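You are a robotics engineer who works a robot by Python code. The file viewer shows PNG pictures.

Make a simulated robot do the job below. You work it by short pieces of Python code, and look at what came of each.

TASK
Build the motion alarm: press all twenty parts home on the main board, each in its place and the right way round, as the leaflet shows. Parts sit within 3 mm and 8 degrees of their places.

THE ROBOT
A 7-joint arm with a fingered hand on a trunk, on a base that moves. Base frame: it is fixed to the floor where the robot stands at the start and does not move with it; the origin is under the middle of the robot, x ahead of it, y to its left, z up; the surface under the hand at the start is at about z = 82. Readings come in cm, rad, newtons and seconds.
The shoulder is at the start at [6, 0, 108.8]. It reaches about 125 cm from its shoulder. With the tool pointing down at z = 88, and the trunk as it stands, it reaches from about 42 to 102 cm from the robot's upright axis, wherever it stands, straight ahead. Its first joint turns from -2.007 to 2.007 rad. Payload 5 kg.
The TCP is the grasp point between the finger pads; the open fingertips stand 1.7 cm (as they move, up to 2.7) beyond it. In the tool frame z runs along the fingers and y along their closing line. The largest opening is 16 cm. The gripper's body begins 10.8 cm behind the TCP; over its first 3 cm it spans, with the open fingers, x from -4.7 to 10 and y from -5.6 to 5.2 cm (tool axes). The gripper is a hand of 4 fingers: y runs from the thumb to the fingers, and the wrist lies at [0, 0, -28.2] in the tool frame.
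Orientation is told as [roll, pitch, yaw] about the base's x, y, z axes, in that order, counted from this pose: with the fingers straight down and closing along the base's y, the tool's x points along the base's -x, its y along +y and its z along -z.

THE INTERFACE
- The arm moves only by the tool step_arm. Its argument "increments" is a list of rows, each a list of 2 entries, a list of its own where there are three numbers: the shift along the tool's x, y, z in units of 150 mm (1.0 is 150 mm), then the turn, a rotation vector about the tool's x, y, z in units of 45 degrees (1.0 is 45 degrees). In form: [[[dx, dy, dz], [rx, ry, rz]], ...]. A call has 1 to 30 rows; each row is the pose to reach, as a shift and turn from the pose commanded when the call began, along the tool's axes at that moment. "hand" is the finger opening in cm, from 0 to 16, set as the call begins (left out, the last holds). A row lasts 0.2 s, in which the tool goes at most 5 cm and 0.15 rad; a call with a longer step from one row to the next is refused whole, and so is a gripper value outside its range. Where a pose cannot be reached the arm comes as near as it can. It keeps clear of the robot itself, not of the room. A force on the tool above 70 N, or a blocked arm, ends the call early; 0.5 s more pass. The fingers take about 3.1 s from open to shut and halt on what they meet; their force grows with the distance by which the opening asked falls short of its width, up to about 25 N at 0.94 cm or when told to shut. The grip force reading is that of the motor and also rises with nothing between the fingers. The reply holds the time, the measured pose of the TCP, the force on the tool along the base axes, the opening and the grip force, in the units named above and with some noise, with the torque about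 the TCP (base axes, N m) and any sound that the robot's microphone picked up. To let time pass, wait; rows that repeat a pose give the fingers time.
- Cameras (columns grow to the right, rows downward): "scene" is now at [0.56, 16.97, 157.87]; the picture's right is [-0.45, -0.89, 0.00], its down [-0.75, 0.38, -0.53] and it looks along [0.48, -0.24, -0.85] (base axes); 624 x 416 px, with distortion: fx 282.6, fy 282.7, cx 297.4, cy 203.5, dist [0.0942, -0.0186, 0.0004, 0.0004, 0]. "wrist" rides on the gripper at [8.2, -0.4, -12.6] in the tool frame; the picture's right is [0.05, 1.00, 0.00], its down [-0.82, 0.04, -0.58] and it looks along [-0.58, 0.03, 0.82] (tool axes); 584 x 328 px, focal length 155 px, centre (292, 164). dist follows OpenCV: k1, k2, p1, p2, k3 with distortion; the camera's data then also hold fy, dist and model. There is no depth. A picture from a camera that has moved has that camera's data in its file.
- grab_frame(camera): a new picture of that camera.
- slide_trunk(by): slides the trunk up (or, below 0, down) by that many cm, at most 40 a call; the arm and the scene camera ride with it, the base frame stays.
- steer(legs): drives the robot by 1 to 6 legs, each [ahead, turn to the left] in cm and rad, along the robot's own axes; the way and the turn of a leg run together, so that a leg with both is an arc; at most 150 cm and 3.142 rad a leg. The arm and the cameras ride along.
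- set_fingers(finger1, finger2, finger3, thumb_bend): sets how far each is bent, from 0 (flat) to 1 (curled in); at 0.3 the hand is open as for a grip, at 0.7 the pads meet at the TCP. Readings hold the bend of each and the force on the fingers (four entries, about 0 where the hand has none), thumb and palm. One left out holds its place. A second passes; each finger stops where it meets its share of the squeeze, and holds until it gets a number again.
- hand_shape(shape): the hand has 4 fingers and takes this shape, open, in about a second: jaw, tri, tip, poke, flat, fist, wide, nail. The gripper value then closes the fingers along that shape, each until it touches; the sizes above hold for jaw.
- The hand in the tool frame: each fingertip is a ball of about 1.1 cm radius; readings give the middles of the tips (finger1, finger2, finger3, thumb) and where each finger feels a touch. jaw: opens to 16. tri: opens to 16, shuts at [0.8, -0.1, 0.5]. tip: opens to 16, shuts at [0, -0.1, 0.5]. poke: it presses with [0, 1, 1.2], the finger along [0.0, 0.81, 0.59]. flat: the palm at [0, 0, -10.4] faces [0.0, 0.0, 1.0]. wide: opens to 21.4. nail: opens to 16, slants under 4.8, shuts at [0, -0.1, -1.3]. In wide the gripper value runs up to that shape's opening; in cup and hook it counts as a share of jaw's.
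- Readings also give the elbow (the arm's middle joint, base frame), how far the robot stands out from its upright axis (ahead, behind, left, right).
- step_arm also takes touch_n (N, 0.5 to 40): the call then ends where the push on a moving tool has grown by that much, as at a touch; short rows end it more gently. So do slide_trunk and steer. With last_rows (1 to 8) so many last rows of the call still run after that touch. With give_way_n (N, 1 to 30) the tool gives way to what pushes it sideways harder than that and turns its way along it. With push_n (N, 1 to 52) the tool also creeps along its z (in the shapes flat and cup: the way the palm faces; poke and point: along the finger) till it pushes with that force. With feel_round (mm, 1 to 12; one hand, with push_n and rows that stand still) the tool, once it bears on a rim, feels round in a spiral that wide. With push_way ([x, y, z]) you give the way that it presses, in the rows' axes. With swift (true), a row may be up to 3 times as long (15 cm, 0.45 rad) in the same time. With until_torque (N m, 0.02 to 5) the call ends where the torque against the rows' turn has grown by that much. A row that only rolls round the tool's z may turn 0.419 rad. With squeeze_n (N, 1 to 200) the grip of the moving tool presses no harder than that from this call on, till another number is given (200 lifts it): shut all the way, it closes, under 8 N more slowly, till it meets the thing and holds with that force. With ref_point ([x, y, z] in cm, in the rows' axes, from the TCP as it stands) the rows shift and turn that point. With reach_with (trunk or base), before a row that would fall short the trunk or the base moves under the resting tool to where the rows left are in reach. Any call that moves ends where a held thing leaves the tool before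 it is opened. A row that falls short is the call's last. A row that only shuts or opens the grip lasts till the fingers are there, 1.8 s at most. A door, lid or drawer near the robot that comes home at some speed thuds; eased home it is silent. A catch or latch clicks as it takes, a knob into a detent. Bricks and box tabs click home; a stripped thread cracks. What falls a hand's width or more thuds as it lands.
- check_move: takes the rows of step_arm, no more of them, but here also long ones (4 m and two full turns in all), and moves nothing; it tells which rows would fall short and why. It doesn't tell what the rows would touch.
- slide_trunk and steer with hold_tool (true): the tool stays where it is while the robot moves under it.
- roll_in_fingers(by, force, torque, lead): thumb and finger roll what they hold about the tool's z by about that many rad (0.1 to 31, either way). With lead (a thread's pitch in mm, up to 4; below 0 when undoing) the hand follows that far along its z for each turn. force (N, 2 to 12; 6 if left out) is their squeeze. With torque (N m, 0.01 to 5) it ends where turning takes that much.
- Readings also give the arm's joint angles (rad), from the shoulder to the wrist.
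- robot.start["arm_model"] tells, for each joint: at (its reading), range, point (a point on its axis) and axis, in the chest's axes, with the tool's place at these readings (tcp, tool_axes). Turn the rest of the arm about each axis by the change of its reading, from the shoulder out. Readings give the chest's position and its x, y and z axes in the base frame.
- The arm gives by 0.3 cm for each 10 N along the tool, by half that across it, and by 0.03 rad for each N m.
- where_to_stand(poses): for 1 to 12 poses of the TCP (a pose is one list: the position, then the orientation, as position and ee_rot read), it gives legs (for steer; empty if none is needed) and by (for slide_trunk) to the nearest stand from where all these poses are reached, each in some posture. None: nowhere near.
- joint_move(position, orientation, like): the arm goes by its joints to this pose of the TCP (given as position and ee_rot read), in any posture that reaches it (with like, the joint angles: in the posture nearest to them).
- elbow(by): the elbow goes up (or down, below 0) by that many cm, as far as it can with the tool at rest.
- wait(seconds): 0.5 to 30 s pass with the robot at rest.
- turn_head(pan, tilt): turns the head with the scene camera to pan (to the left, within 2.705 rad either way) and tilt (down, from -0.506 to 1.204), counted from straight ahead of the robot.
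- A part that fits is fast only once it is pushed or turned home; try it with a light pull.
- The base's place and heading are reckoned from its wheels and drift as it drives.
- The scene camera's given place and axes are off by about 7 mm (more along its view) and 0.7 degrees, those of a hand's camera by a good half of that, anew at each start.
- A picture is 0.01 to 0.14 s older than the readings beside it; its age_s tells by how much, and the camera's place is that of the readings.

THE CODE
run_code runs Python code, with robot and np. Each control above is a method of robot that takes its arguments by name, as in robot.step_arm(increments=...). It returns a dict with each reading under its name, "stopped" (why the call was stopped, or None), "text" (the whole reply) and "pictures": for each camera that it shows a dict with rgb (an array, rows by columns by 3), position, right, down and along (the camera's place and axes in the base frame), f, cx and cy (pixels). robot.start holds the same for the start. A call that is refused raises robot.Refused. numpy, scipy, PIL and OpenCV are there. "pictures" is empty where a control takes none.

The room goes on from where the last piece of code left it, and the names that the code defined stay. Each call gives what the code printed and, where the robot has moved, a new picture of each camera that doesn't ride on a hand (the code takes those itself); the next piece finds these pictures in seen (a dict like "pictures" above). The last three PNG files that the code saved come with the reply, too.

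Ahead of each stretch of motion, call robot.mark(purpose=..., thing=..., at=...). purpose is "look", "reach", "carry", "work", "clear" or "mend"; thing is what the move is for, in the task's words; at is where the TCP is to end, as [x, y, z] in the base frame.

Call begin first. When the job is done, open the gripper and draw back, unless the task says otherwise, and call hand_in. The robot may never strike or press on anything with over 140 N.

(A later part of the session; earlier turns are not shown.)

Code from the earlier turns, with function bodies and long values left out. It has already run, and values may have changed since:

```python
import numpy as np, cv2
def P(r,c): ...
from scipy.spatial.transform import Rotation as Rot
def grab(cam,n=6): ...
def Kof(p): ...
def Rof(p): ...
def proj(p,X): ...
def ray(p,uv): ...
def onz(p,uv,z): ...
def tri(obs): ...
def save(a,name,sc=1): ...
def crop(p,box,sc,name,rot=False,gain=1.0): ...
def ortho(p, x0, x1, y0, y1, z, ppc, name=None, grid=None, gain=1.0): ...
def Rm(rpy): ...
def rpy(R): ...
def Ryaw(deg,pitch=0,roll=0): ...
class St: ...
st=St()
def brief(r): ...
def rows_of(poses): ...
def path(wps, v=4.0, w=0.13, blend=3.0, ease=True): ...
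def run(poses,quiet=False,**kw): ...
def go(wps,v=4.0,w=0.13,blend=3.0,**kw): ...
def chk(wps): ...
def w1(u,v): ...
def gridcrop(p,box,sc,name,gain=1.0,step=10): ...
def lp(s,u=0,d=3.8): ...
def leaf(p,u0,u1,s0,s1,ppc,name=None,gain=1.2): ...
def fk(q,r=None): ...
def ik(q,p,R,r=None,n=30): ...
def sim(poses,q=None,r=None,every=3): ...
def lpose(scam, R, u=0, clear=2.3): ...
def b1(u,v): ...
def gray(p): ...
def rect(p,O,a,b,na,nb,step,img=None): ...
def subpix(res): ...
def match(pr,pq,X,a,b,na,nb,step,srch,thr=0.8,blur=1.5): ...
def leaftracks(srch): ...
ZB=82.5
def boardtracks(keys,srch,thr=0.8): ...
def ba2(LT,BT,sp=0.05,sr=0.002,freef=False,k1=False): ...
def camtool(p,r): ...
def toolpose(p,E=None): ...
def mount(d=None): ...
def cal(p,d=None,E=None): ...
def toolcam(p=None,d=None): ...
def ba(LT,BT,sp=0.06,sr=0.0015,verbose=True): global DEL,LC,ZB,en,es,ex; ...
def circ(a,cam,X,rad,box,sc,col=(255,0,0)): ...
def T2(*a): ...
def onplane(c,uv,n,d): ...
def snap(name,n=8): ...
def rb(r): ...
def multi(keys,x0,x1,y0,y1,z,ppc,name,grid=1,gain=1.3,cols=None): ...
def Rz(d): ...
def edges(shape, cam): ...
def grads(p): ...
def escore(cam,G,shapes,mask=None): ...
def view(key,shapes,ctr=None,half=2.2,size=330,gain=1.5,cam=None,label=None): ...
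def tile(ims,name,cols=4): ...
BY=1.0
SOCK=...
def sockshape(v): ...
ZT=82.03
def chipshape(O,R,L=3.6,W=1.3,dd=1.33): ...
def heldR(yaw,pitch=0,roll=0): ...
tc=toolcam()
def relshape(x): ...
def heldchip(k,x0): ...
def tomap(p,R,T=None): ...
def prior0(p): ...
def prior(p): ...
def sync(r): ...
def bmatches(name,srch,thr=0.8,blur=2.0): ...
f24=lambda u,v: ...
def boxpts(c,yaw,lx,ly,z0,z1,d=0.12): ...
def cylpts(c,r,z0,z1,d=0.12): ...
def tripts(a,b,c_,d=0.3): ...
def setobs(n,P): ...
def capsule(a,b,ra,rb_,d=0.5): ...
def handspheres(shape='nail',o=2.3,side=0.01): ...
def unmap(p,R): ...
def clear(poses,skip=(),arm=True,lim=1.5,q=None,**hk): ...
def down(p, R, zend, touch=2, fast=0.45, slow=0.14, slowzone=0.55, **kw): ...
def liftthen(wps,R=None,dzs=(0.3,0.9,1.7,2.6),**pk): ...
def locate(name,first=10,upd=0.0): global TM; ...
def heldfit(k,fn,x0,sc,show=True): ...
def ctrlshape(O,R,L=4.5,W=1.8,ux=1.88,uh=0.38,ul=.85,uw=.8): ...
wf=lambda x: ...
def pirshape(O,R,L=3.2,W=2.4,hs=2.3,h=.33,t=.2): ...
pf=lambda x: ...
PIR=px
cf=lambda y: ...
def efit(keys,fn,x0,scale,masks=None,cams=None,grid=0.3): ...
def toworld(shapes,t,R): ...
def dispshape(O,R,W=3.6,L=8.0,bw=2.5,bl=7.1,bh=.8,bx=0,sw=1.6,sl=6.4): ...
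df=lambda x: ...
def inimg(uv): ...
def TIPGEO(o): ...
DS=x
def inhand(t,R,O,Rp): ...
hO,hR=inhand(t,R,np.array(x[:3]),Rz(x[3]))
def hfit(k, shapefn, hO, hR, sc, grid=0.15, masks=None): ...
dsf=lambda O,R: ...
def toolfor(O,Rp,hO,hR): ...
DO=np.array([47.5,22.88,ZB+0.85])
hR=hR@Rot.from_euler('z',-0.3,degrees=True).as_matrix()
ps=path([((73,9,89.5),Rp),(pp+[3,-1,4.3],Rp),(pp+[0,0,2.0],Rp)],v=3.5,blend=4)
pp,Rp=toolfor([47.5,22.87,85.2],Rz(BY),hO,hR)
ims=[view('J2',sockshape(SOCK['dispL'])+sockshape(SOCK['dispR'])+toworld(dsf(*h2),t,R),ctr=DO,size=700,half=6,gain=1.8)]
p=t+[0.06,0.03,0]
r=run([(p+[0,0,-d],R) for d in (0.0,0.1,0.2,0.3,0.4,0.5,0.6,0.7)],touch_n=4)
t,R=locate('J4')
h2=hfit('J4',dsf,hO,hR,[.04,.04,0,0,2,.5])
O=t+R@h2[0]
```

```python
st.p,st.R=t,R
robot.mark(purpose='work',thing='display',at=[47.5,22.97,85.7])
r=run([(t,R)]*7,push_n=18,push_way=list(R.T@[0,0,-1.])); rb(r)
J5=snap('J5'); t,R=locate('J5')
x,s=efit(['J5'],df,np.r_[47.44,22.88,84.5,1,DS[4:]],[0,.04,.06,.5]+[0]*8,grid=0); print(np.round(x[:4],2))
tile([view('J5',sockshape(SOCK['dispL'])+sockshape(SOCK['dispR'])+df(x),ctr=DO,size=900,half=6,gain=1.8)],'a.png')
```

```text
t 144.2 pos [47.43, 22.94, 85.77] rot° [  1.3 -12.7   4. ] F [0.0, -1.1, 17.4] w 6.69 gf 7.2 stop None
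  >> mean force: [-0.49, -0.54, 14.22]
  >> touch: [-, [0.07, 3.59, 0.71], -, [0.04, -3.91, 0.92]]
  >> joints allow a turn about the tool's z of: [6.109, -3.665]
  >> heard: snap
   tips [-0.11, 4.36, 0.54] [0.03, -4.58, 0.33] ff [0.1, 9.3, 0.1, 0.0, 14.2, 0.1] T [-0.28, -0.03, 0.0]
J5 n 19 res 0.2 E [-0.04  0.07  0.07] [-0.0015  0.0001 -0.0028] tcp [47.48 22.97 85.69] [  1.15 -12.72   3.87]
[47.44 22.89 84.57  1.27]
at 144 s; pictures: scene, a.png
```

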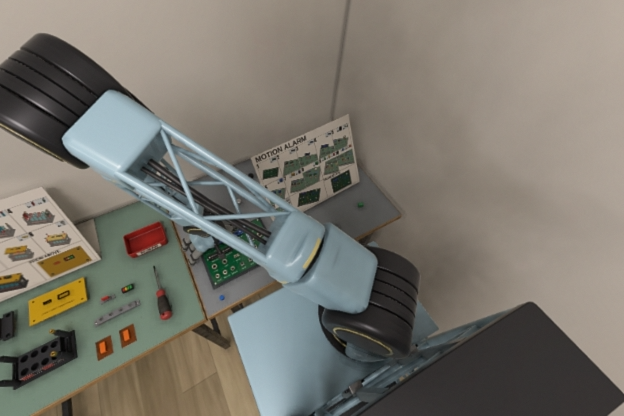

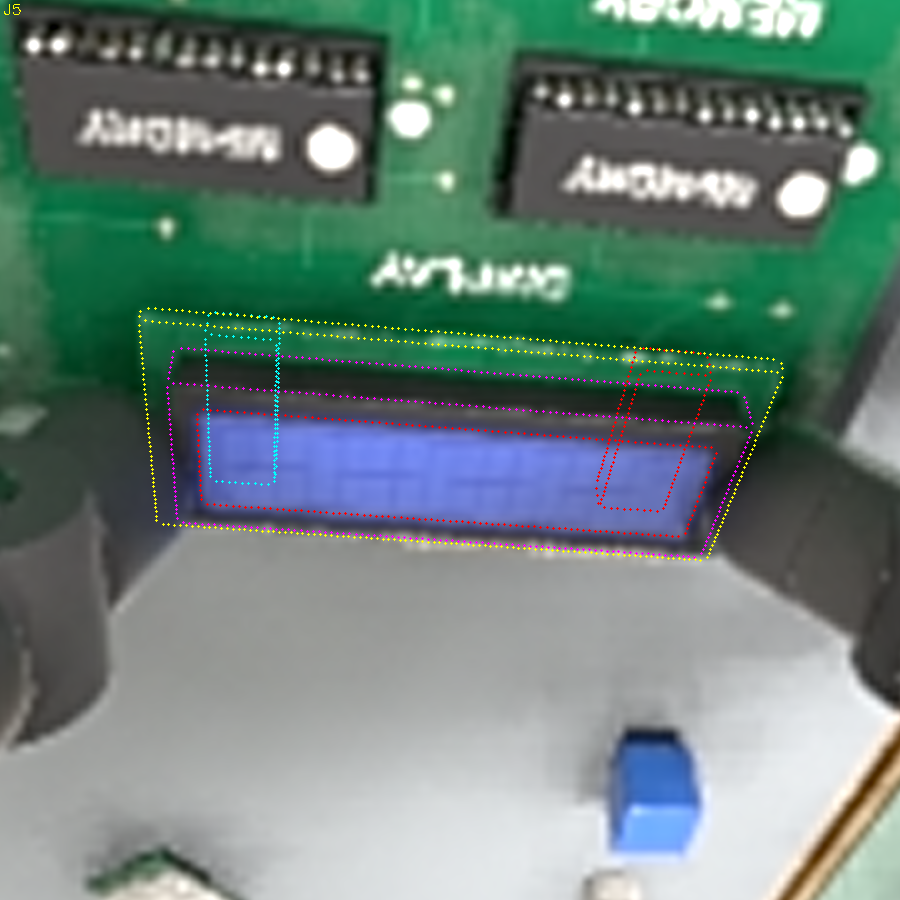

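```python
st.p,st.R=t,R
ps=[(t,Rot.from_euler('x',-a,degrees=True).as_matrix()@R) for a in (0.8,1.6,2.3,2.8,2.8)]
r=run(ps,push_n=19,push_way=list(R.T@[0,0,-1.])); rb(r)
J6=snap('J6'); t,R=locate('J6')
x,s=efit(['J6'],df,x,[0,.04,.06,.5]+[0]*8,grid=0); print(np.round(x[:4],2))
tile([view('J6',df(x),ctr=DO,size=900,half=6,gain=1.8)],'a.png')
```

```text
t 145.5 pos [47.42, 23.04, 85.56] rot° [ -0.8 -12.7   4.1] F [-2.8, 0.6, 16.0] w 6.71 gf 6.6 stop None
  >> touch: [-, [0.08, 3.82, 0.93], -, [0.0, -3.92, 0.71]]
  >> joints allow a turn about the tool's z of: [6.109, -3.665]
   tips [0.02, 4.17, 0.53] [0.0, -4.66, 0.41] ff [0.0, 12.9, 0.0, 0.0, 10.1, 0.1] T [0.19, 0.02, -0.02]
J6 n 19 res 0.19 E [-0.04  0.04  0.09] [-0.0006  0.0003 -0.0019] tcp [47.49 23.09 85.63] [ -0.78 -12.59   4.11]
[47.44 22.89 84.57  1.48]
at 146 s; pictures: scene, a.png
```

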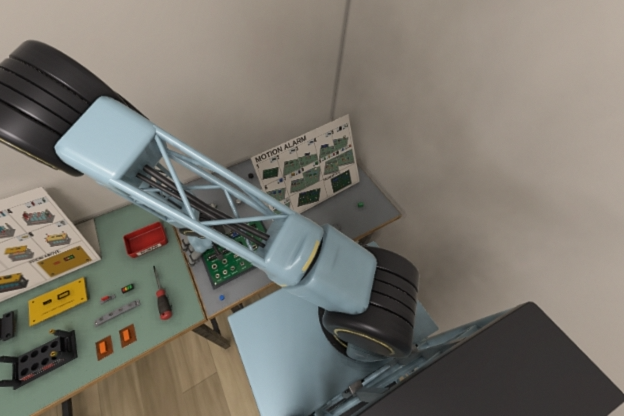

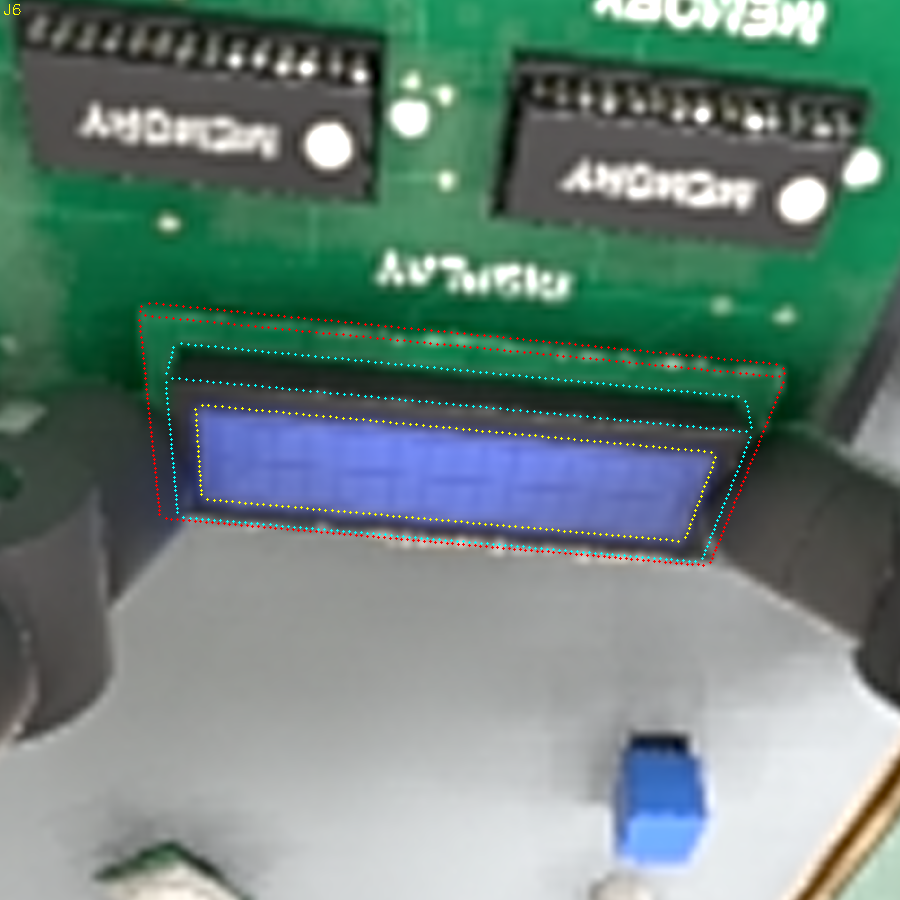

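```python
setobs('disp',np.r_[boxpts((47.46,22.89),BY,3.6,8,ZB,84.55),boxpts((47.26,22.89),BY,2.4,7.1,ZB,85.25)])
def cylshape(O,R,r,z0,z1,rp=0,extra=0):
    s=[('cyl',O,R,r,z0,z1)]
    if extra: s.append(('circ',O,R,extra,z1))
    return s
I3_=np.eye(3)
bf=lambda x:cylshape(np.array([x[0],x[1],ZT]),I3_,x[2],x[3],x[4],extra=.2)
x=[72.1,-1.65,1.1,.5,1.8]; ks=['G1','E2','E3','I1','I4','C1']
for it in range(2): x,s=efit(ks,bf,x,[.08,.08,.05,.1,.1],masks=[inimg]*6,grid=.15 if it==0 else 0)
print(np.round(x,2),s); BZ=x
tile([view(k,bf(x),ctr=[x[0],x[1],83],size=440,half=3,gain=1.8) for k in ks],'a.png',3)
```

```text
[72.11 -1.73  1.11  0.6   1.66] 0.1764206525272052
at 146 s; pictures: a.png
```

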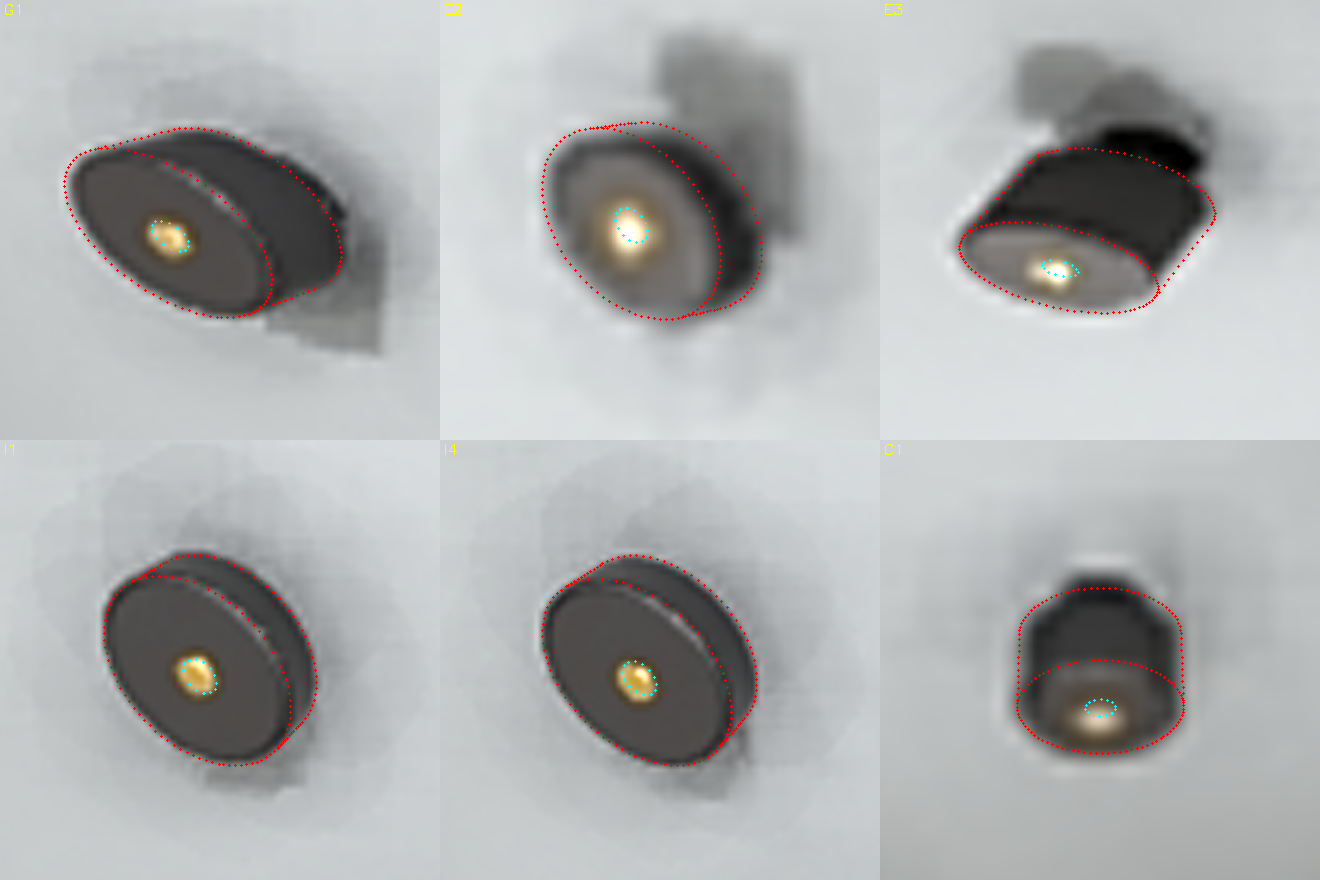

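```python
setobs('buz',cylpts(BZ[:2],1.1,82,83.7))
CP=np.array([0,-0.11,0.49])  # middle between the two tip balls, tool frame
Rg=Ryaw(-6,0,3); pg=np.array([BZ[0],BZ[1],ZT+1.62])-Rg@CP
for psi in(-80,-89,-100):
    Rp=Ryaw(psi,0,3); pp=np.array([43.45,14.63,ZB+.05+1.62])-Rp@CP
    clear([(pp,Rp)],shape='tip',o=2.9,side=0.26,lim=0.9,skip=('s_buz',))
st.p,st.R=t+[0,0,-0.45],Rot.from_euler('x',-0.4,degrees=True).as_matrix()@R
ps1=[(st.p+[0,0,d],st.R) for d in(0.4,0.55,1.2,2.6)]
robot.mark(purpose='clear',thing='display',at=list(ps1[-1][0]))
r=run(ps1,hand=8.0)
ps=path([((51,21,90.5),Ryaw(2,-8)),((70,10,90),Ryaw(-3,0,2)),(pg+[0,0,4.5],Rg),(pg+[0,0,2.5],Rg)],blend=5)
clear(ps,shape='tip',o=5,lim=2.5); clear([(pg,Rg)],shape='tip',o=3.2,side=.26,lim=2,skip=('buz',))
robot.mark(purpose='reach',thing='buzzer',at=list(pg))
r=run(ps,hand=3.2); rb(r)
K1=snap('K1'); x,s=efit(['K1'],bf,BZ,[.06,.06,0,0,0]); print(np.round(x,2),s,toolpose(K1)[0])
tile([view('K1',bf(x),ctr=[x[0],x[1],84],size=660,half=4,gain=1.8)],'a.png')
```

```text
clear(1): [('f2-ctrl', 0.06, 0), ('f2-s_ctrl', 0.41, 0), ('th-board', 0.45, 0), ('f2-board', 0.6, 0)] q [-0.34  0.94 -0.    2.24  0.06 -0.09  0.1 ]
clear(1): [('f2-ctrl', 0.04, 0), ('f2-s_ctrl', 0.39, 0), ('th-board', 0.45, 0), ('f2-board', 0.6, 0)] q [-0.34  0.94 -0.    2.24  0.15 -0.09  0.17]
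clear(1): [('f2-ctrl', 0.07, 0), ('f2-s_ctrl', 0.42, 0), ('th-board', 0.44, 0), ('f2-board', 0.6, 0), ('th-s_fuse', 0.65, 0)] q [-0.35  0.94 -0.01  2.24  0.26 -0.08  0.26]
t 146.8 pos [47.38, 22.92, 87.49] rot° [ -1.3 -12.4   4.2] F [0.5, -0.2, 1.1] w 8.37 gf 0.0 stop None
  >> joints allow a turn about the tool's z of: [6.109, -3.665]
clear(12): [('f2-disp', 1.95, 0), ('th-buz', 2.29, 11), ('th-disp', 2.31, 0)] q [ 0.31  1.15  0.4   1.53 -0.59  0.58 -1.09]
clear(1): [('th-table', 0.38, 0), ('f2-table', 0.56, 0), ('f1-table', 1.07, 0), ('f3-table', 1.07, 0)] q [ 0.47  1.28  0.66  1.51 -1.    0.71 -0.85]
t 149.8 pos [72.04, -2.17, 86.42] rot° [ 3.   0.2 -6.1] F [0.7, -0.2, -0.1] w 3.24 gf 0.0 stop None
  >> joints allow a turn about the tool's z of: [5.236, -2.269]
   tips [0.0, 2.6, 0.57] [-0.01, -2.92, 0.44] ff [0.1, 0.0, 0.1, 0.0, 0.0, 0.0] T [0.04, -0.04, 0.01]
[72.14 -1.77  1.11  0.6   1.66] 0.16781857475064949 [72.19072616 -2.14232661 86.35548959]
at 150 s; pictures: scene, a.png
```

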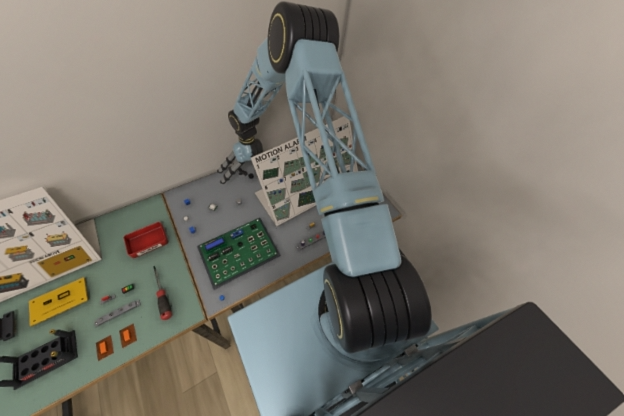

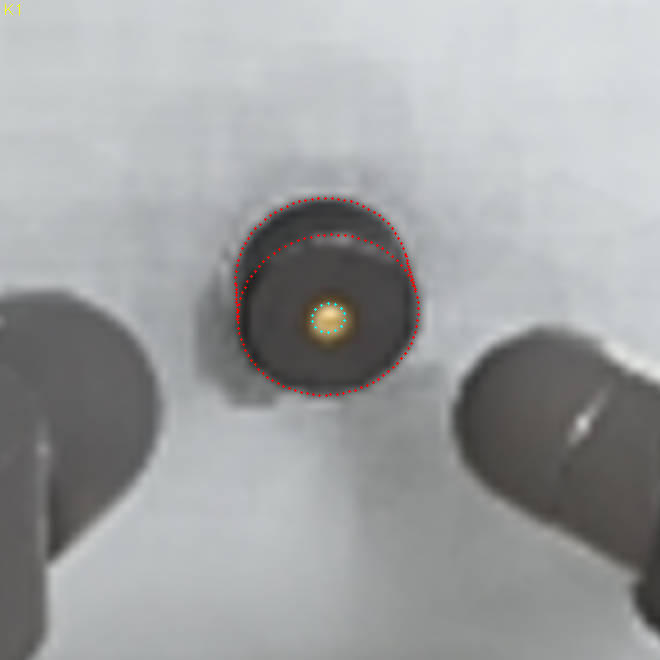

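```python
BZ=x; st.p,st.R=toolpose(K1)
pg=np.array([BZ[0],BZ[1],ZT+1.66])-Rg@CP
r=go([(pg+[0,0,1.0],Rg),(pg,Rg)],v=1.0,blend=0.8)
K2=snap('K2'); x,s=efit(['K2'],bf,BZ,[.06,.06,0,0,0]); t,R=toolpose(K2); e=np.array([x[0],x[1],ZT+1.66])-(t+R@CP); print('err',np.round(e,2))
ims=[view('K2',bf(x),ctr=[x[0],x[1],83.5],size=600,half=3,gain=1.8)]
st.p,st.R=t,R
r=run([(t+e,R)]*3,hand=1.0,squeeze_n=6); rb(r)
K3=snap('K3'); x,s=efit(['K3'],bf,x,[.06,.06,0,0,0]); t,R=toolpose(K3); hO,hR=inhand(t,R,np.array([x[0],x[1],ZT]),I3_); print(np.round(x,2),hO,t)
ims.append(view('K3',bf(x),ctr=[x[0],x[1],83.5],size=600,half=3,gain=1.8)); tile(ims,'a.png')
```

```text
t 151.1 pos [72.02, -1.4, 84.21] rot° [ 3.   0.2 -6. ] F [0.2, -0.5, -0.1] w 3.24 gf 0.1 stop None
  >> joints allow a turn about the tool's z of: [5.236, -2.269]
err [-0.03 -0.26  0.05]
t 152.2 pos [71.92, -1.73, 84.4] rot° [ 2.9  0.3 -5.9] F [0.9, -0.7, -0.1] w 2.18 gf 5.8 stop None
  >> mean force: [0.14, 0.19, -0.03]
  >> touch: [-, [-0.08, 0.99, 0.63], -, [-0.03, -1.16, 0.6]]
  >> joints allow a turn about the tool's z of: [5.236, -2.269]
   tips [-0.04, 1.86, 0.47] [0.05, -2.27, 0.42] ff [0.0, 3.8, 0.0, 0.0, 3.8, 0.1] T [0.01, 0.03, 0.01]
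[72.17 -1.75  1.11  0.6   1.66] [-0.09414658 -0.15958268  2.26504272] [72.09399404 -1.70008441 84.30058858]
at 152 s; pictures: scene, a.png
```

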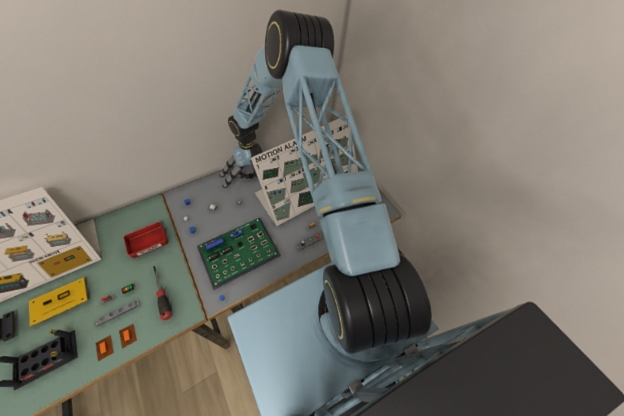

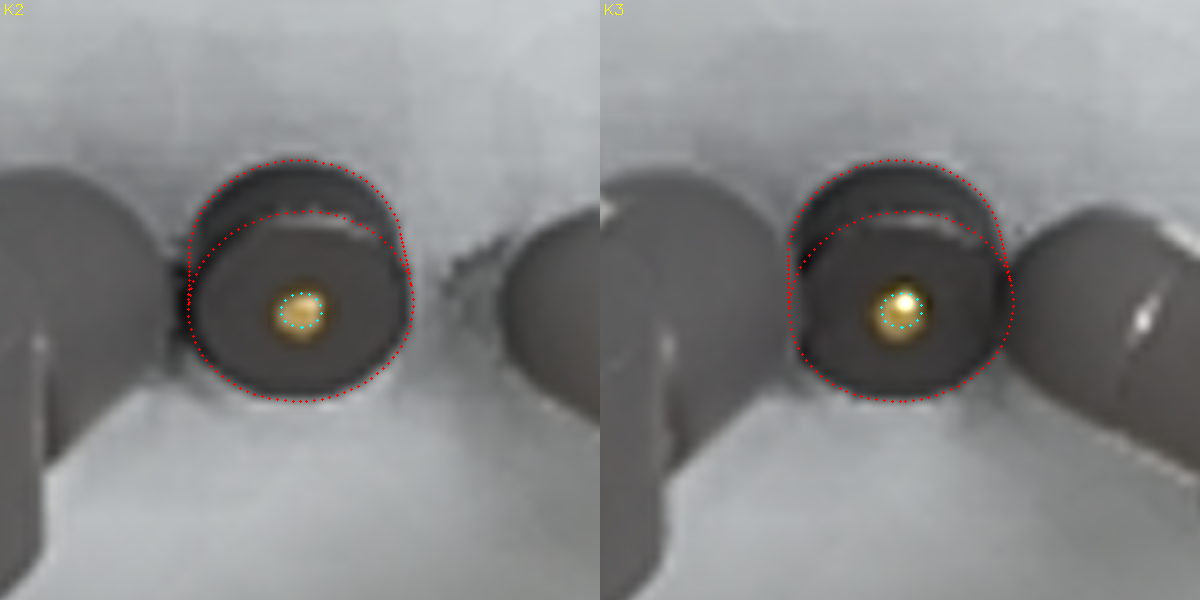

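```python
setobs('buz',None); st.p,st.R=t,R
bsf=lambda O,R:cylshape(O,R,1.11,.6,1.66,extra=.22)
def toolround(O,psi,hO,hR):
    # tool pose that stands the held round part upright at O with the hand yawed by psi
    R=hR.T.copy(); a=np.degrees(rpy(R))[2]; R=Rz(psi-a)@R; return np.array(O,float)-R@hO,R
pp,Rp=toolround([43.45,14.63,ZB+0.05],-89,hO,hR); print(pp,np.degrees(rpy(Rp)))
ps=liftthen([((70.5,3,89.5),Ryaw(-8,0,3)),((60,13,90.5),Ryaw(-40,0,3)),(pp+[2,0,4],Ryaw(-84,0,3)),(pp+[0,0,1.6],Rp)],dzs=(0.3,1.0,2.0),v=4,blend=4)
clear(ps[2:],shape='tip',o=2.1,side=.26,lim=1.8)
robot.mark(purpose='carry',thing='buzzer',at=list(pp))
r=run(ps); rb(r)
def hover(name,sf,h,sock,half=3.5,sc=[.04,.04,0,0,0,0],grid=0.15,gain=1.8,size=660):
    snap(name); t,R=locate(name); h2=hfit(name,sf,*h,sc,grid=grid); O=t+R@h2[0]
    print('   part',np.round(O,2),np.round(np.degrees(Rot.from_matrix(R@h2[1]).as_euler('xyz')),1),'err',np.round(O[:2]-SOCK[sock][1:3],2),'over floor',round(O[2]-ZB,2))
    st.p,st.R=t,R
    return h2,O,view(name,sockshape(SOCK[sock])+toworld(sf(*h2),t,R),ctr=np.r_[SOCK[sock][1:3],ZB+1],size=size,half=half,gain=gain)
h2,O,im=hover('K4',bsf,(hO,hR),'buz'); tile([im],'a.png')
```

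```text
[43.49496186 14.71458516 85.9342845 ] [  2.85840528   0.26142084 -89.        ]
clear(15): [('f2-ctrl', 1.72, 14)] q [-0.33  0.9   0.01  2.26  0.23 -0.07  0.08]
t 156.1 pos [43.5, 14.95, 87.37] rot° [  3.2   0.1 -89.2] F [0.9, 0.1, 0.7] w 2.0 gf 5.9 stop None
  >> touch: [-, [-0.1, 1.11, 0.82], -, [0.01, -1.07, 0.52]]
  >> joints allow a turn about the tool's z of: [4.363, -4.887]
   tips [0.02, 2.06, 0.64] [-0.01, -2.18, 0.32] ff [0.1, 3.9, 0.0, 0.1, 4.0, 0.0] T [-0.01, 0.06, 0.03]
K4 n 14 res 0.17 E [-0.04  0.    0.03] [-0.0007 -0.0002 -0.0014] tcp [43.61 14.86 87.29] [  3.17   0.11 -89.21]
K4 held corr [-0.04  0.11  0.    0.    0.    0.  ] 0.07
   part [43.67 14.82 85.01] [  0.3  -0.2 -83.4] err [0.22 0.19] over floor 1.4
at 156 s; pictures: scene, a.png
```

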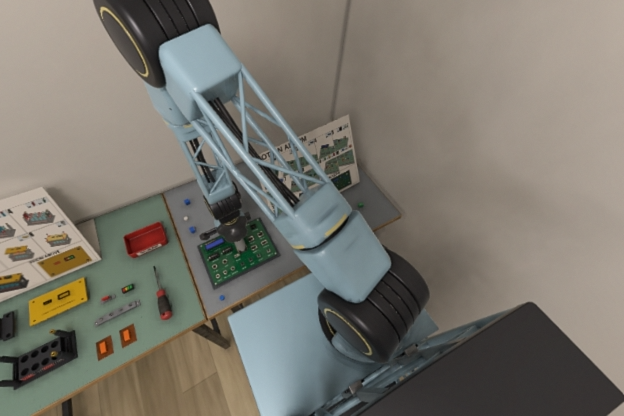

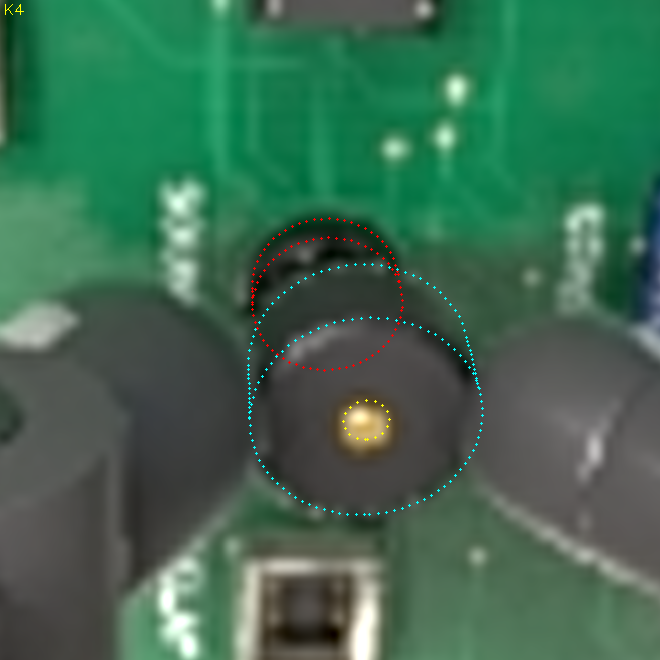

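```python
K4=snap('K4',32); t,R=locate('K4')
def hfit(k,shapefn,hO,hR,sc,grid=0.15,masks=None,piv=None,y0=None):
    # correction in tool axes: dx,dy,dz, rx,ry,rz (deg) about the pinch
    piv=np.array([0,-.1,.6]) if piv is None else np.array(piv)
    def pose(y):
        Q=Rot.from_rotvec(np.radians(y[3:])).as_matrix(); return piv+Q@(hO-piv)+y[:3],Q@hR
    y,s=efit([k],lambda y:shapefn(*pose(y)),np.zeros(6) if y0 is None else y0,sc,cams=[tc],grid=grid,masks=masks); print(k,'held corr',np.round(y,2),round(s,3))
    return pose(y)
ims=[]
for a in(0,6):
    h2=hfit('K4',bsf,hO,hR,[.04,.04,0,2,2,0],y0=[0,0.1,0,a,0,0])
    ims.append(view('K4',bsf(*h2),ctr=[0,0,1.2],size=660,half=2.2,gain=4,cam=tc))
ims.append(view('K4',[],ctr=[0,0,1.2],size=660,half=2.2,gain=4,cam=tc)); ims.append(view('K3',[],ctr=[0,0,1.2],size=660,half=2.2,gain=3,cam=tc)); tile(ims,'a.png',2)
```

```text
K4 n 14 res 0.17 E [-0.04  0.    0.03] [-0.0008 -0.0002 -0.0015] tcp [43.61 14.86 87.28] [  3.17   0.1  -89.21]
K4 held corr [0.06 0.1  0.   0.53 0.15 0.  ] 0.07
K4 held corr [ 0.07  0.1   0.    4.87 -0.28  0.  ] 0.07
at 156 s; pictures: a.png
```

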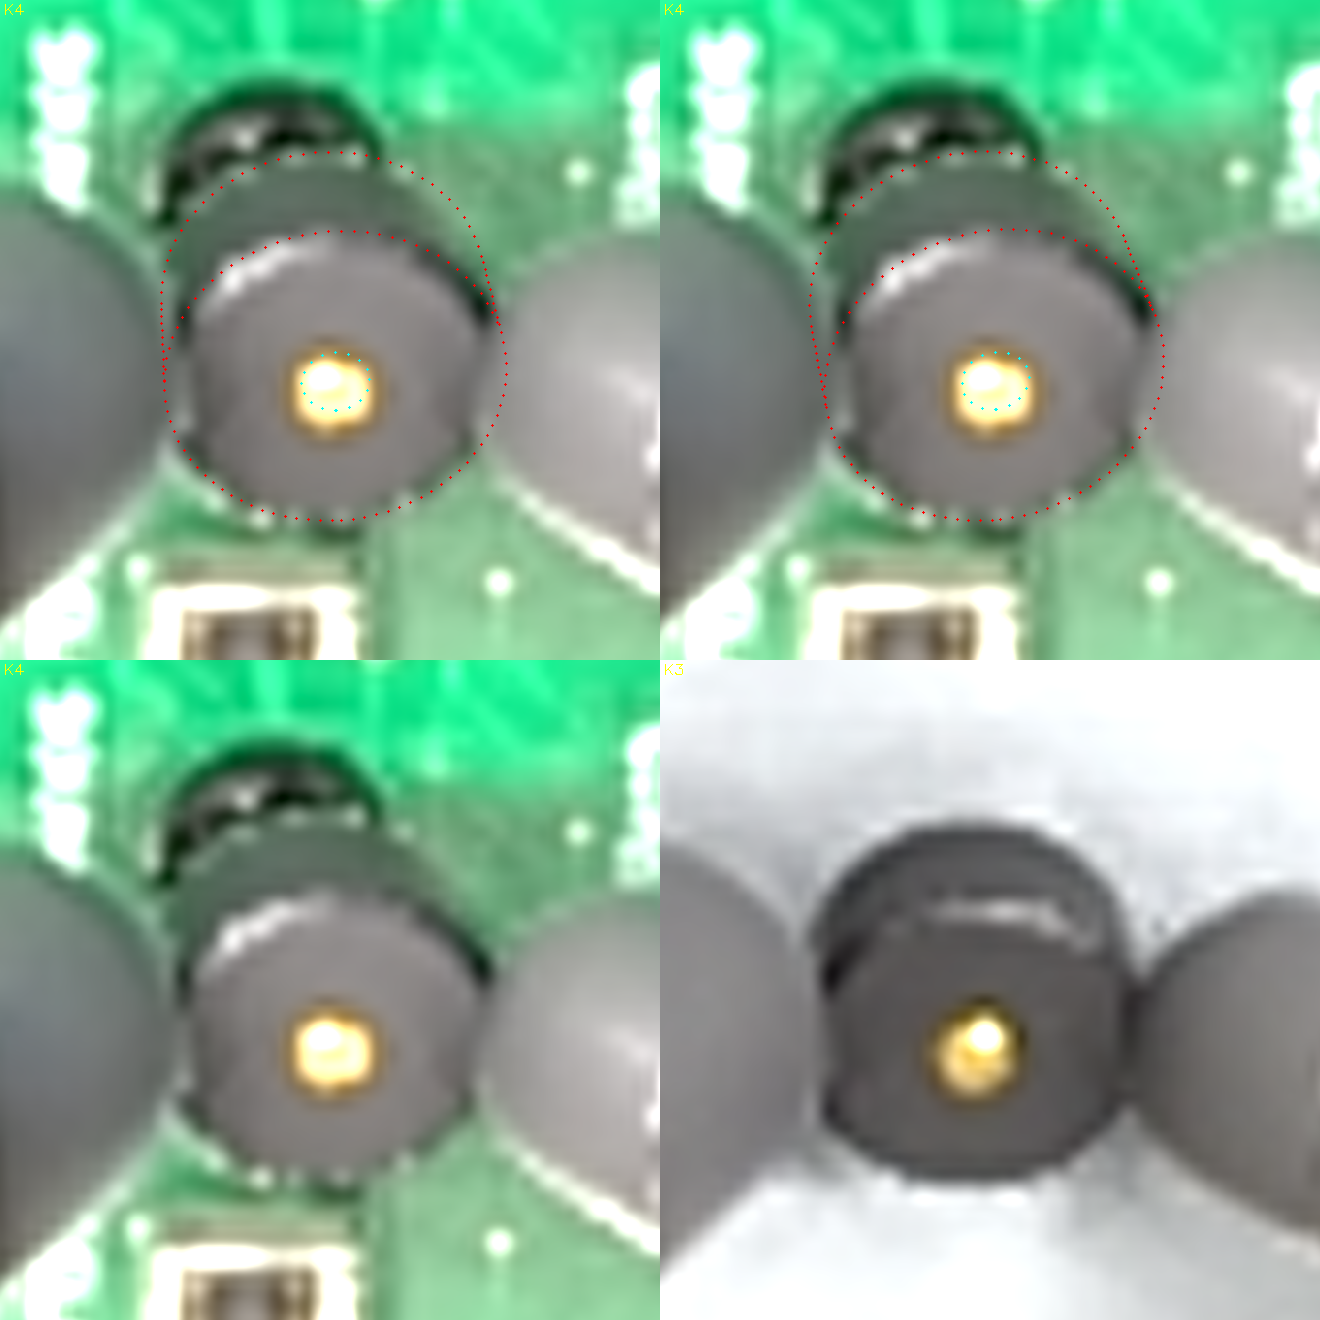

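```python
def adj(hO,hR,y,piv=(0,-.1,.6)):
    piv=np.array(piv); Q=Rot.from_rotvec(np.radians(y[3:])).as_matrix(); return piv+Q@(hO-piv)+np.array(y[:3]),Q@hR
hB=adj(hO,hR,[0.02,0.1,0.06,4.5,0,0])
st.p,st.R=t,R
pp,Rp=toolround([43.45,14.63,ZB+0.72],-89,*hB); print(pp,np.degrees(rpy(Rp)))
r=go([(pp,Rp)],v=0.5,w=0.04); rb(r)
h2,O,im=hover('K5',bsf,hB,'buz',grid=0,half=2.5,gain=3); ims=[im]
def settle(O,sock,depth=1.0,touch=3,dxy=(0,0)):
    p=st.p+np.r_[np.array(SOCK[sock][1:3])+dxy-O[:2],0]
    r=run([(p+[0,0,-d],st.R) for d in np.r_[0.05,np.arange(0.17,depth,0.13)]],touch_n=touch); rb(r); return r
r=settle(O,'buz')
h2,O,im=hover('K6',bsf,hB,'buz',grid=0,half=2.5,gain=3); ims.append(im); tile(ims,'a.png')
```

```text
[43.34085367 14.6916627  86.65451695] [  7.35840528   0.26142084 -89.        ]
t 157.4 pos [43.22, 14.87, 86.77] rot° [  7.4   0.5 -89.1] F [0.3, 0.8, 0.2] w 1.93 gf 5.8 stop None
  >> touch: [-, [0.0, 1.02, 0.8], -, [0.02, -1.09, 0.54]]
  >> joints allow a turn about the tool's z of: [4.538, -5.061]
   tips [0.02, 1.97, 0.77] [-0.01, -2.18, 0.32] ff [0.0, 4.0, 0.0, 0.1, 4.3, 0.0] T [-0.01, -0.02, 0.0]
K5 n 13 res 0.24 E [-0.03 -0.    0.13] [-0.0003  0.0002 -0.0028] tcp [43.28 14.74 86.82] [  7.43   0.5  -89.14]
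K5 held corr [ 0.02 -0.01  0.    0.    0.    0.  ] 0.064
   part [43.38 14.7  84.49] [  0.1   0.2 -83.3] err [-0.07  0.07] over floor 0.88
t 159.6 pos [43.23, 14.73, 86.03] rot° [  7.4   0.5 -89.1] F [-0.1, -0.4, 2.4] w 1.77 gf 5.8 stop stopped in row 8: the force on the tool changed by as much as was asked; the commanded pose now lies on the row's line, as far along as the tool got
  >> touch: [-, [0.01, 1.05, 0.86], -, [-0.01, -1.07, 0.38]]
  >> joints allow a turn about the tool's z of: [4.538, -5.061]
  >> heard: snap
  >> stopped in row 8: the force on the tool changed by as much as was asked; the commanded pose now lies on the row's line, as far along as the tool got
   tips [0.04, 1.9, 0.7] [-0.04, -2.24, 0.35] ff [0.0, 5.1, 0.0, 0.0, 5.8, 0.1] T [0.01, 0.03, -0.01]
K6 n 12 res 0.22 E [0.03 0.06 0.08] [-0.0011  0.0021 -0.0015] tcp [43.4  14.68 86.01] [  7.38   0.45 -89.1 ]
K6 held corr [ 0.03 -0.01  0.    0.    0.    0.  ] 0.066
   part [43.5  14.66 83.68] [  0.    0.2 -83.3] err [0.05 0.03] over floor 0.07
at 160 s; pictures: scene, a.png
```

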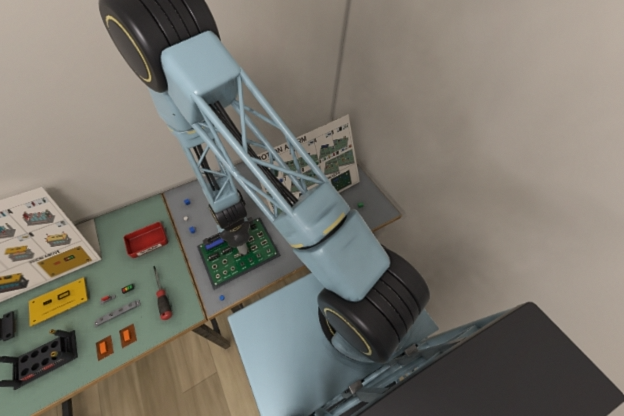

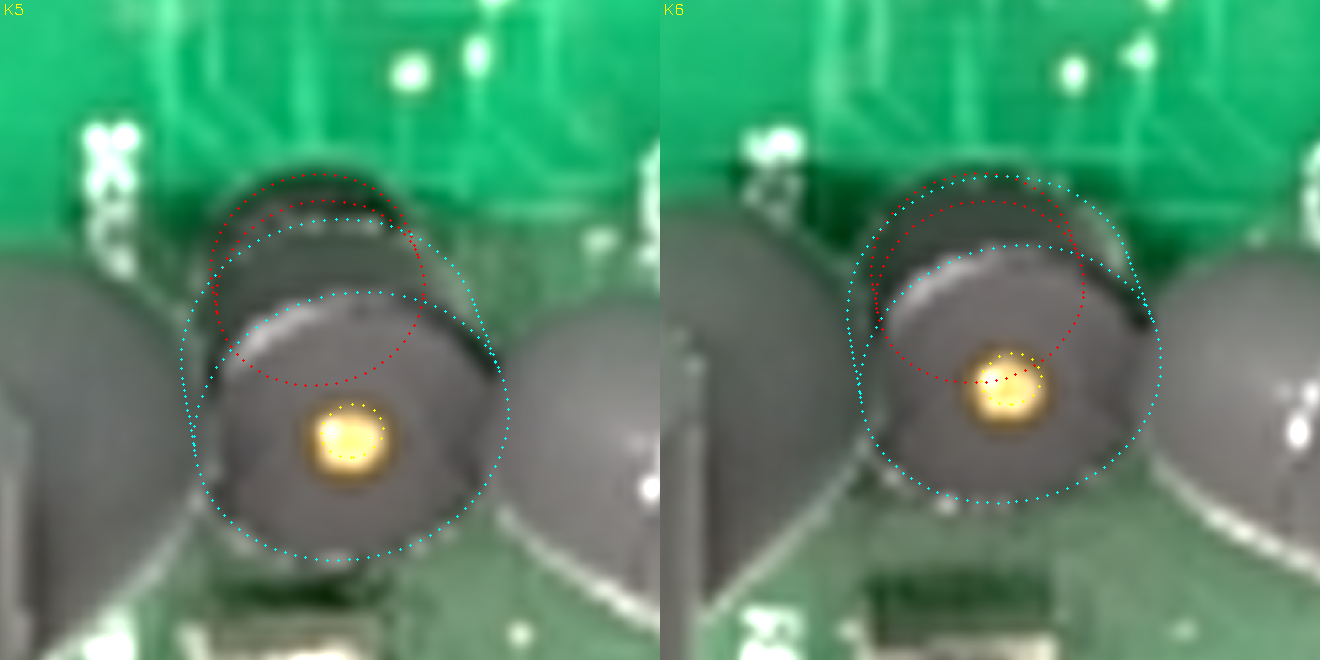

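```python
setobs('buz',cylpts((43.45,14.63),1.11,ZB,85.35))
def release(o,up=2.2,thing='',first=(0.06,0.1,0.7)):
    ps=[(st.p+[0,0,d],st.R) for d in list(first)+[up]]
    robot.mark(purpose='clear',thing=thing,at=list(ps[-1][0])); return run(ps,hand=o)
r=release(2.55,thing='buzzer')
psf=lambda O,R:pirshape(O,R,3.15,2.36,2.36,0.22)
Rg=Ryaw(PIR[3]-180,0,0); pg=np.r_[PIR[:2],ZT+1.36]-Rg@CP
ps=path([((47,15.5,90),Ryaw(-97,0,4)),(pg+[-2,0,5.5],Ryaw(-134)),(pg+[0,0,2.6],Rg)],blend=4)
clear(ps,shape='tip',o=3.4,lim=1.5); clear([(pg,Rg)],shape='tip',o=2.4,side=.26,lim=1.5,skip=('pir',))
robot.mark(purpose='reach',thing='motion sensor',at=list(pg))
r=run(ps,hand=3.4); rb(r)
M1=snap('M1'); pf=lambda x:pirshape(np.array(x[:3]),Rz(x[3]),*x[4:])
x,s=efit(['M1','C1','G17','G1'],pf,np.r_[PIR[:7],.22],[.05,.05,.05,1,.04,.04,.04,.05],grid=0); print(np.round(x,2),s); PIR=x
x,s=efit(['M1'],pf,PIR,[.06,.06,0,1,0,0,0,0]); print(np.round(x,2),s,toolpose(M1)[0])
tile([view('M1',pf(x),size=660,half=3.5,gain=1.1),view('G17',pf(PIR),size=660,half=3,gain=1.1)],'a.png')
```

```text
t 161.7 pos [43.39, 14.61, 88.04] rot° [  7.4   0.5 -89.1] F [-0.1, -0.4, 0.0] w 2.71 gf 0.0 stop None
  >> joints allow a turn about the tool's z of: [4.538, -5.061]
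clear(9): [] q [-0.51  1.08 -0.31  1.68  0.62  0.48  0.65]
clear(1): [('f2-table', 0.15, 0), ('th-table', 0.27, 0), ('f1-table', 0.3, 0), ('f3-table', 0.3, 0)] q [-0.5   1.13 -0.3   1.65  0.64  0.46  0.63]
t 164.0 pos [64.64, 18.11, 86.38] rot° [   0.2   -0.2 -139.2] F [-0.2, 0.0, -0.4] w 3.43 gf 0.1 stop None
  >> joints allow a turn about the tool's z of: [2.793, -4.887]
   tips [-0.01, 2.74, 0.62] [-0.03, -3.03, 0.39] ff [0.0, 0.0, 0.2, 0.0, 0.0, 0.1] T [-0.02, 0.03, 0.02]
[64.65 18.32 82.89 40.89  3.17  2.32  2.35  0.17] 0.16477952341102967
[64.63 18.4  82.89 40.76  3.17  2.32  2.35  0.17] 0.13036455449052814 [64.7303803  18.12089144 86.34163122]
at 164 s; pictures: scene, a.png
```

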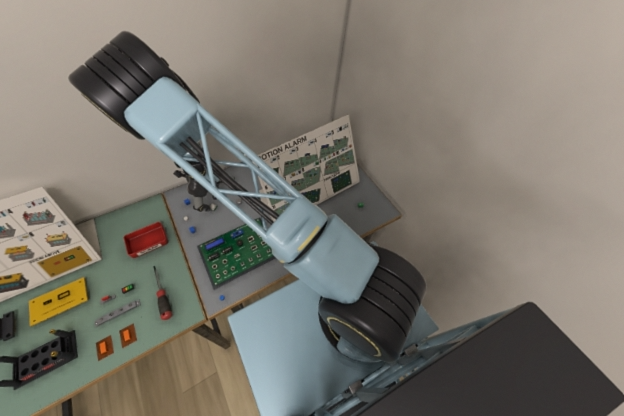

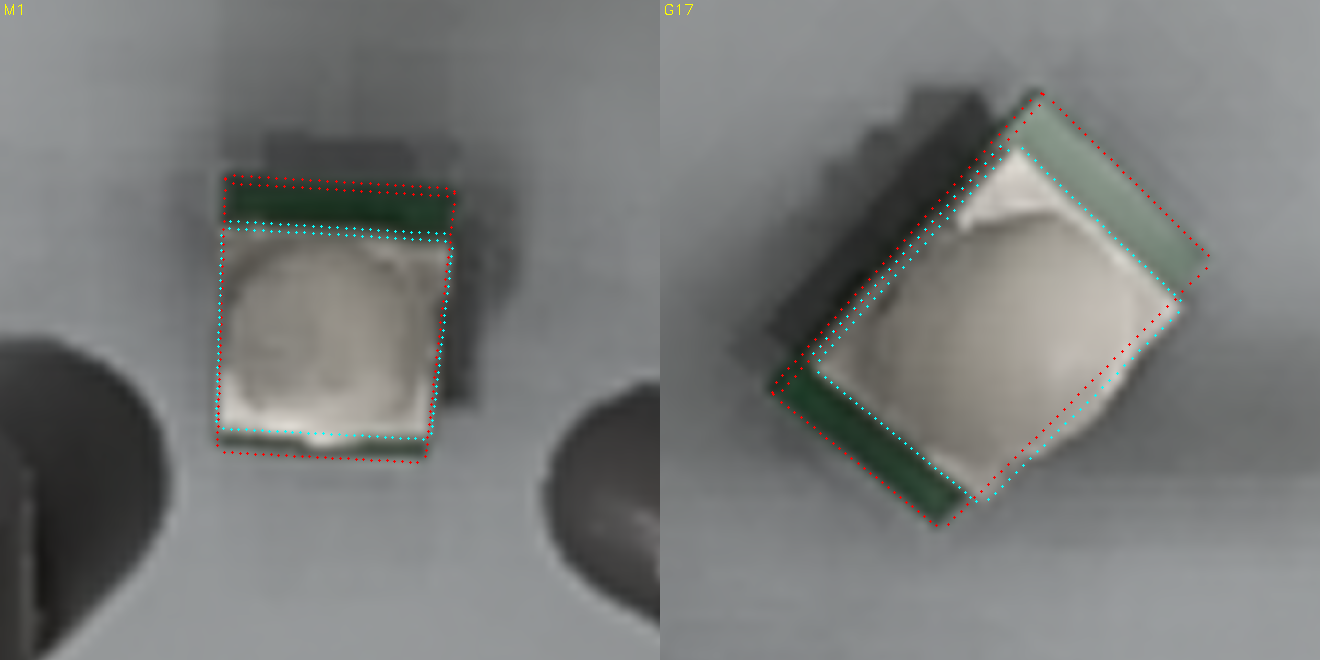

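```python
PIR=x; st.p,st.R=toolpose(M1); Rg=Ryaw(PIR[3]-180,0,0); pg=np.r_[PIR[:2],ZT+1.36]-Rg@CP
r=down(pg,Rg,83.55,slowzone=0.6); rb(r)
M2=snap('M2'); x,s=efit(['M2'],pf,PIR,[.06,.06,0,1,0,0,0,0]); t,R=toolpose(M2); e=np.r_[x[:2]-(t+R@CP)[:2],0]; print('err',np.round(e,2))
st.p,st.R=t,R
r=run([(t+e*0.8,R)]*4,hand=1.2,squeeze_n=6,push_n=1.5); rb(r)
M3=snap('M3'); x,s=efit(['M3'],pf,x,[.06,.06,0,1,0,0,0,0]); t,R=toolpose(M3); hO,hR=inhand(t,R,np.array(x[:3]),Rz(x[3])); print(np.round(x,2),hO,t)
psf=lambda O,R:pirshape(O,R,*PIR[4:])
ims=[view('M3',psf(hO,hR),size=660,half=3.5,gain=1.3,cam=tc)]
st.p,st.R=t,R
robot.mark(purpose='carry',thing='motion sensor',at=[48.05,7.3,85.5])
r=run([(t+[0,0,d],R) for d in (0.25,0.8,1.6)]); rb(r)
M4=snap('M4'); h2=hfit('M4',psf,hO,hR,[0,.04,.05,2,2,1]); ims.append(view('M4',psf(*h2),size=660,half=3.5,gain=1.3,cam=tc)); tile(ims,'a.png')
```

```text
t 166.3 pos [64.42, 18.51, 83.83] rot° [   0.     0.3 -139.5] F [-0.5, 0.0, 0.8] w 3.48 gf 0.0 stop stopped in row 9: the force on the tool changed by as much as was asked; the commanded pose now lies on the row's line, as far along as the tool got
  >> touch: [-, -, -, [-0.85, -3.26, 1.85]]
  >> joints allow a turn about the tool's z of: [2.793, -5.061]
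  >> stopped in row 9: the force on the tool changed by as much as was asked; the commanded pose now lies on the row's line, as far along as the tool got
   tips [-0.01, 2.74, 0.62] [0.05, -2.92, 0.37] ff [0.0, 0.0, 0.0, 0.1, 0.6, 0.1] T [0.03, 0.02, -0.03]
err [ 0.23 -0.19  0.  ]
t 167.6 pos [64.65, 18.28, 83.89] rot° [   0.     0.3 -139.5] F [0.0, -0.5, 0.7] w 2.13 gf 6.2 stop None
  >> mean force: [-0.05, 0.28, 0.71]
  >> touch: [-, [0.04, 1.09, 0.76], -, [0.07, -1.19, 0.67]]
  >> joints allow a turn about the tool's z of: [2.793, -5.061]
   tips [-0.03, 1.87, 0.51] [-0.03, -2.29, 0.43] ff [0.1, 3.9, 0.0, 0.0, 4.2, 0.0] T [0.0, 0.0, 0.04]
[64.69 18.41 82.89 40.23  3.17  2.32  2.35  0.17] [ 0.05272197 -0.07802515  0.92177413] [64.69632023 18.31360229 83.81471122]
t 168.6 pos [64.77, 18.22, 85.37] rot° [   0.     0.3 -139.5] F [-0.7, -0.1, -0.1] w 2.08 gf 5.9 stop None
  >> touch: [-, [-0.08, 1.09, 0.73], -, [0.07, -1.12, 0.74]]
  >> joints allow a turn about the tool's z of: [2.793, -5.061]
   tips [0.04, 1.92, 0.72] [-0.02, -2.3, 0.26] ff [0.0, 4.3, 0.1, 0.0, 4.3, 0.0] T [0.01, -0.02, -0.01]
M4 held corr [ 0.    0.01  0.06 -0.14 -1.82 -0.69] 0.114
at 169 s; pictures: scene, a.png
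```

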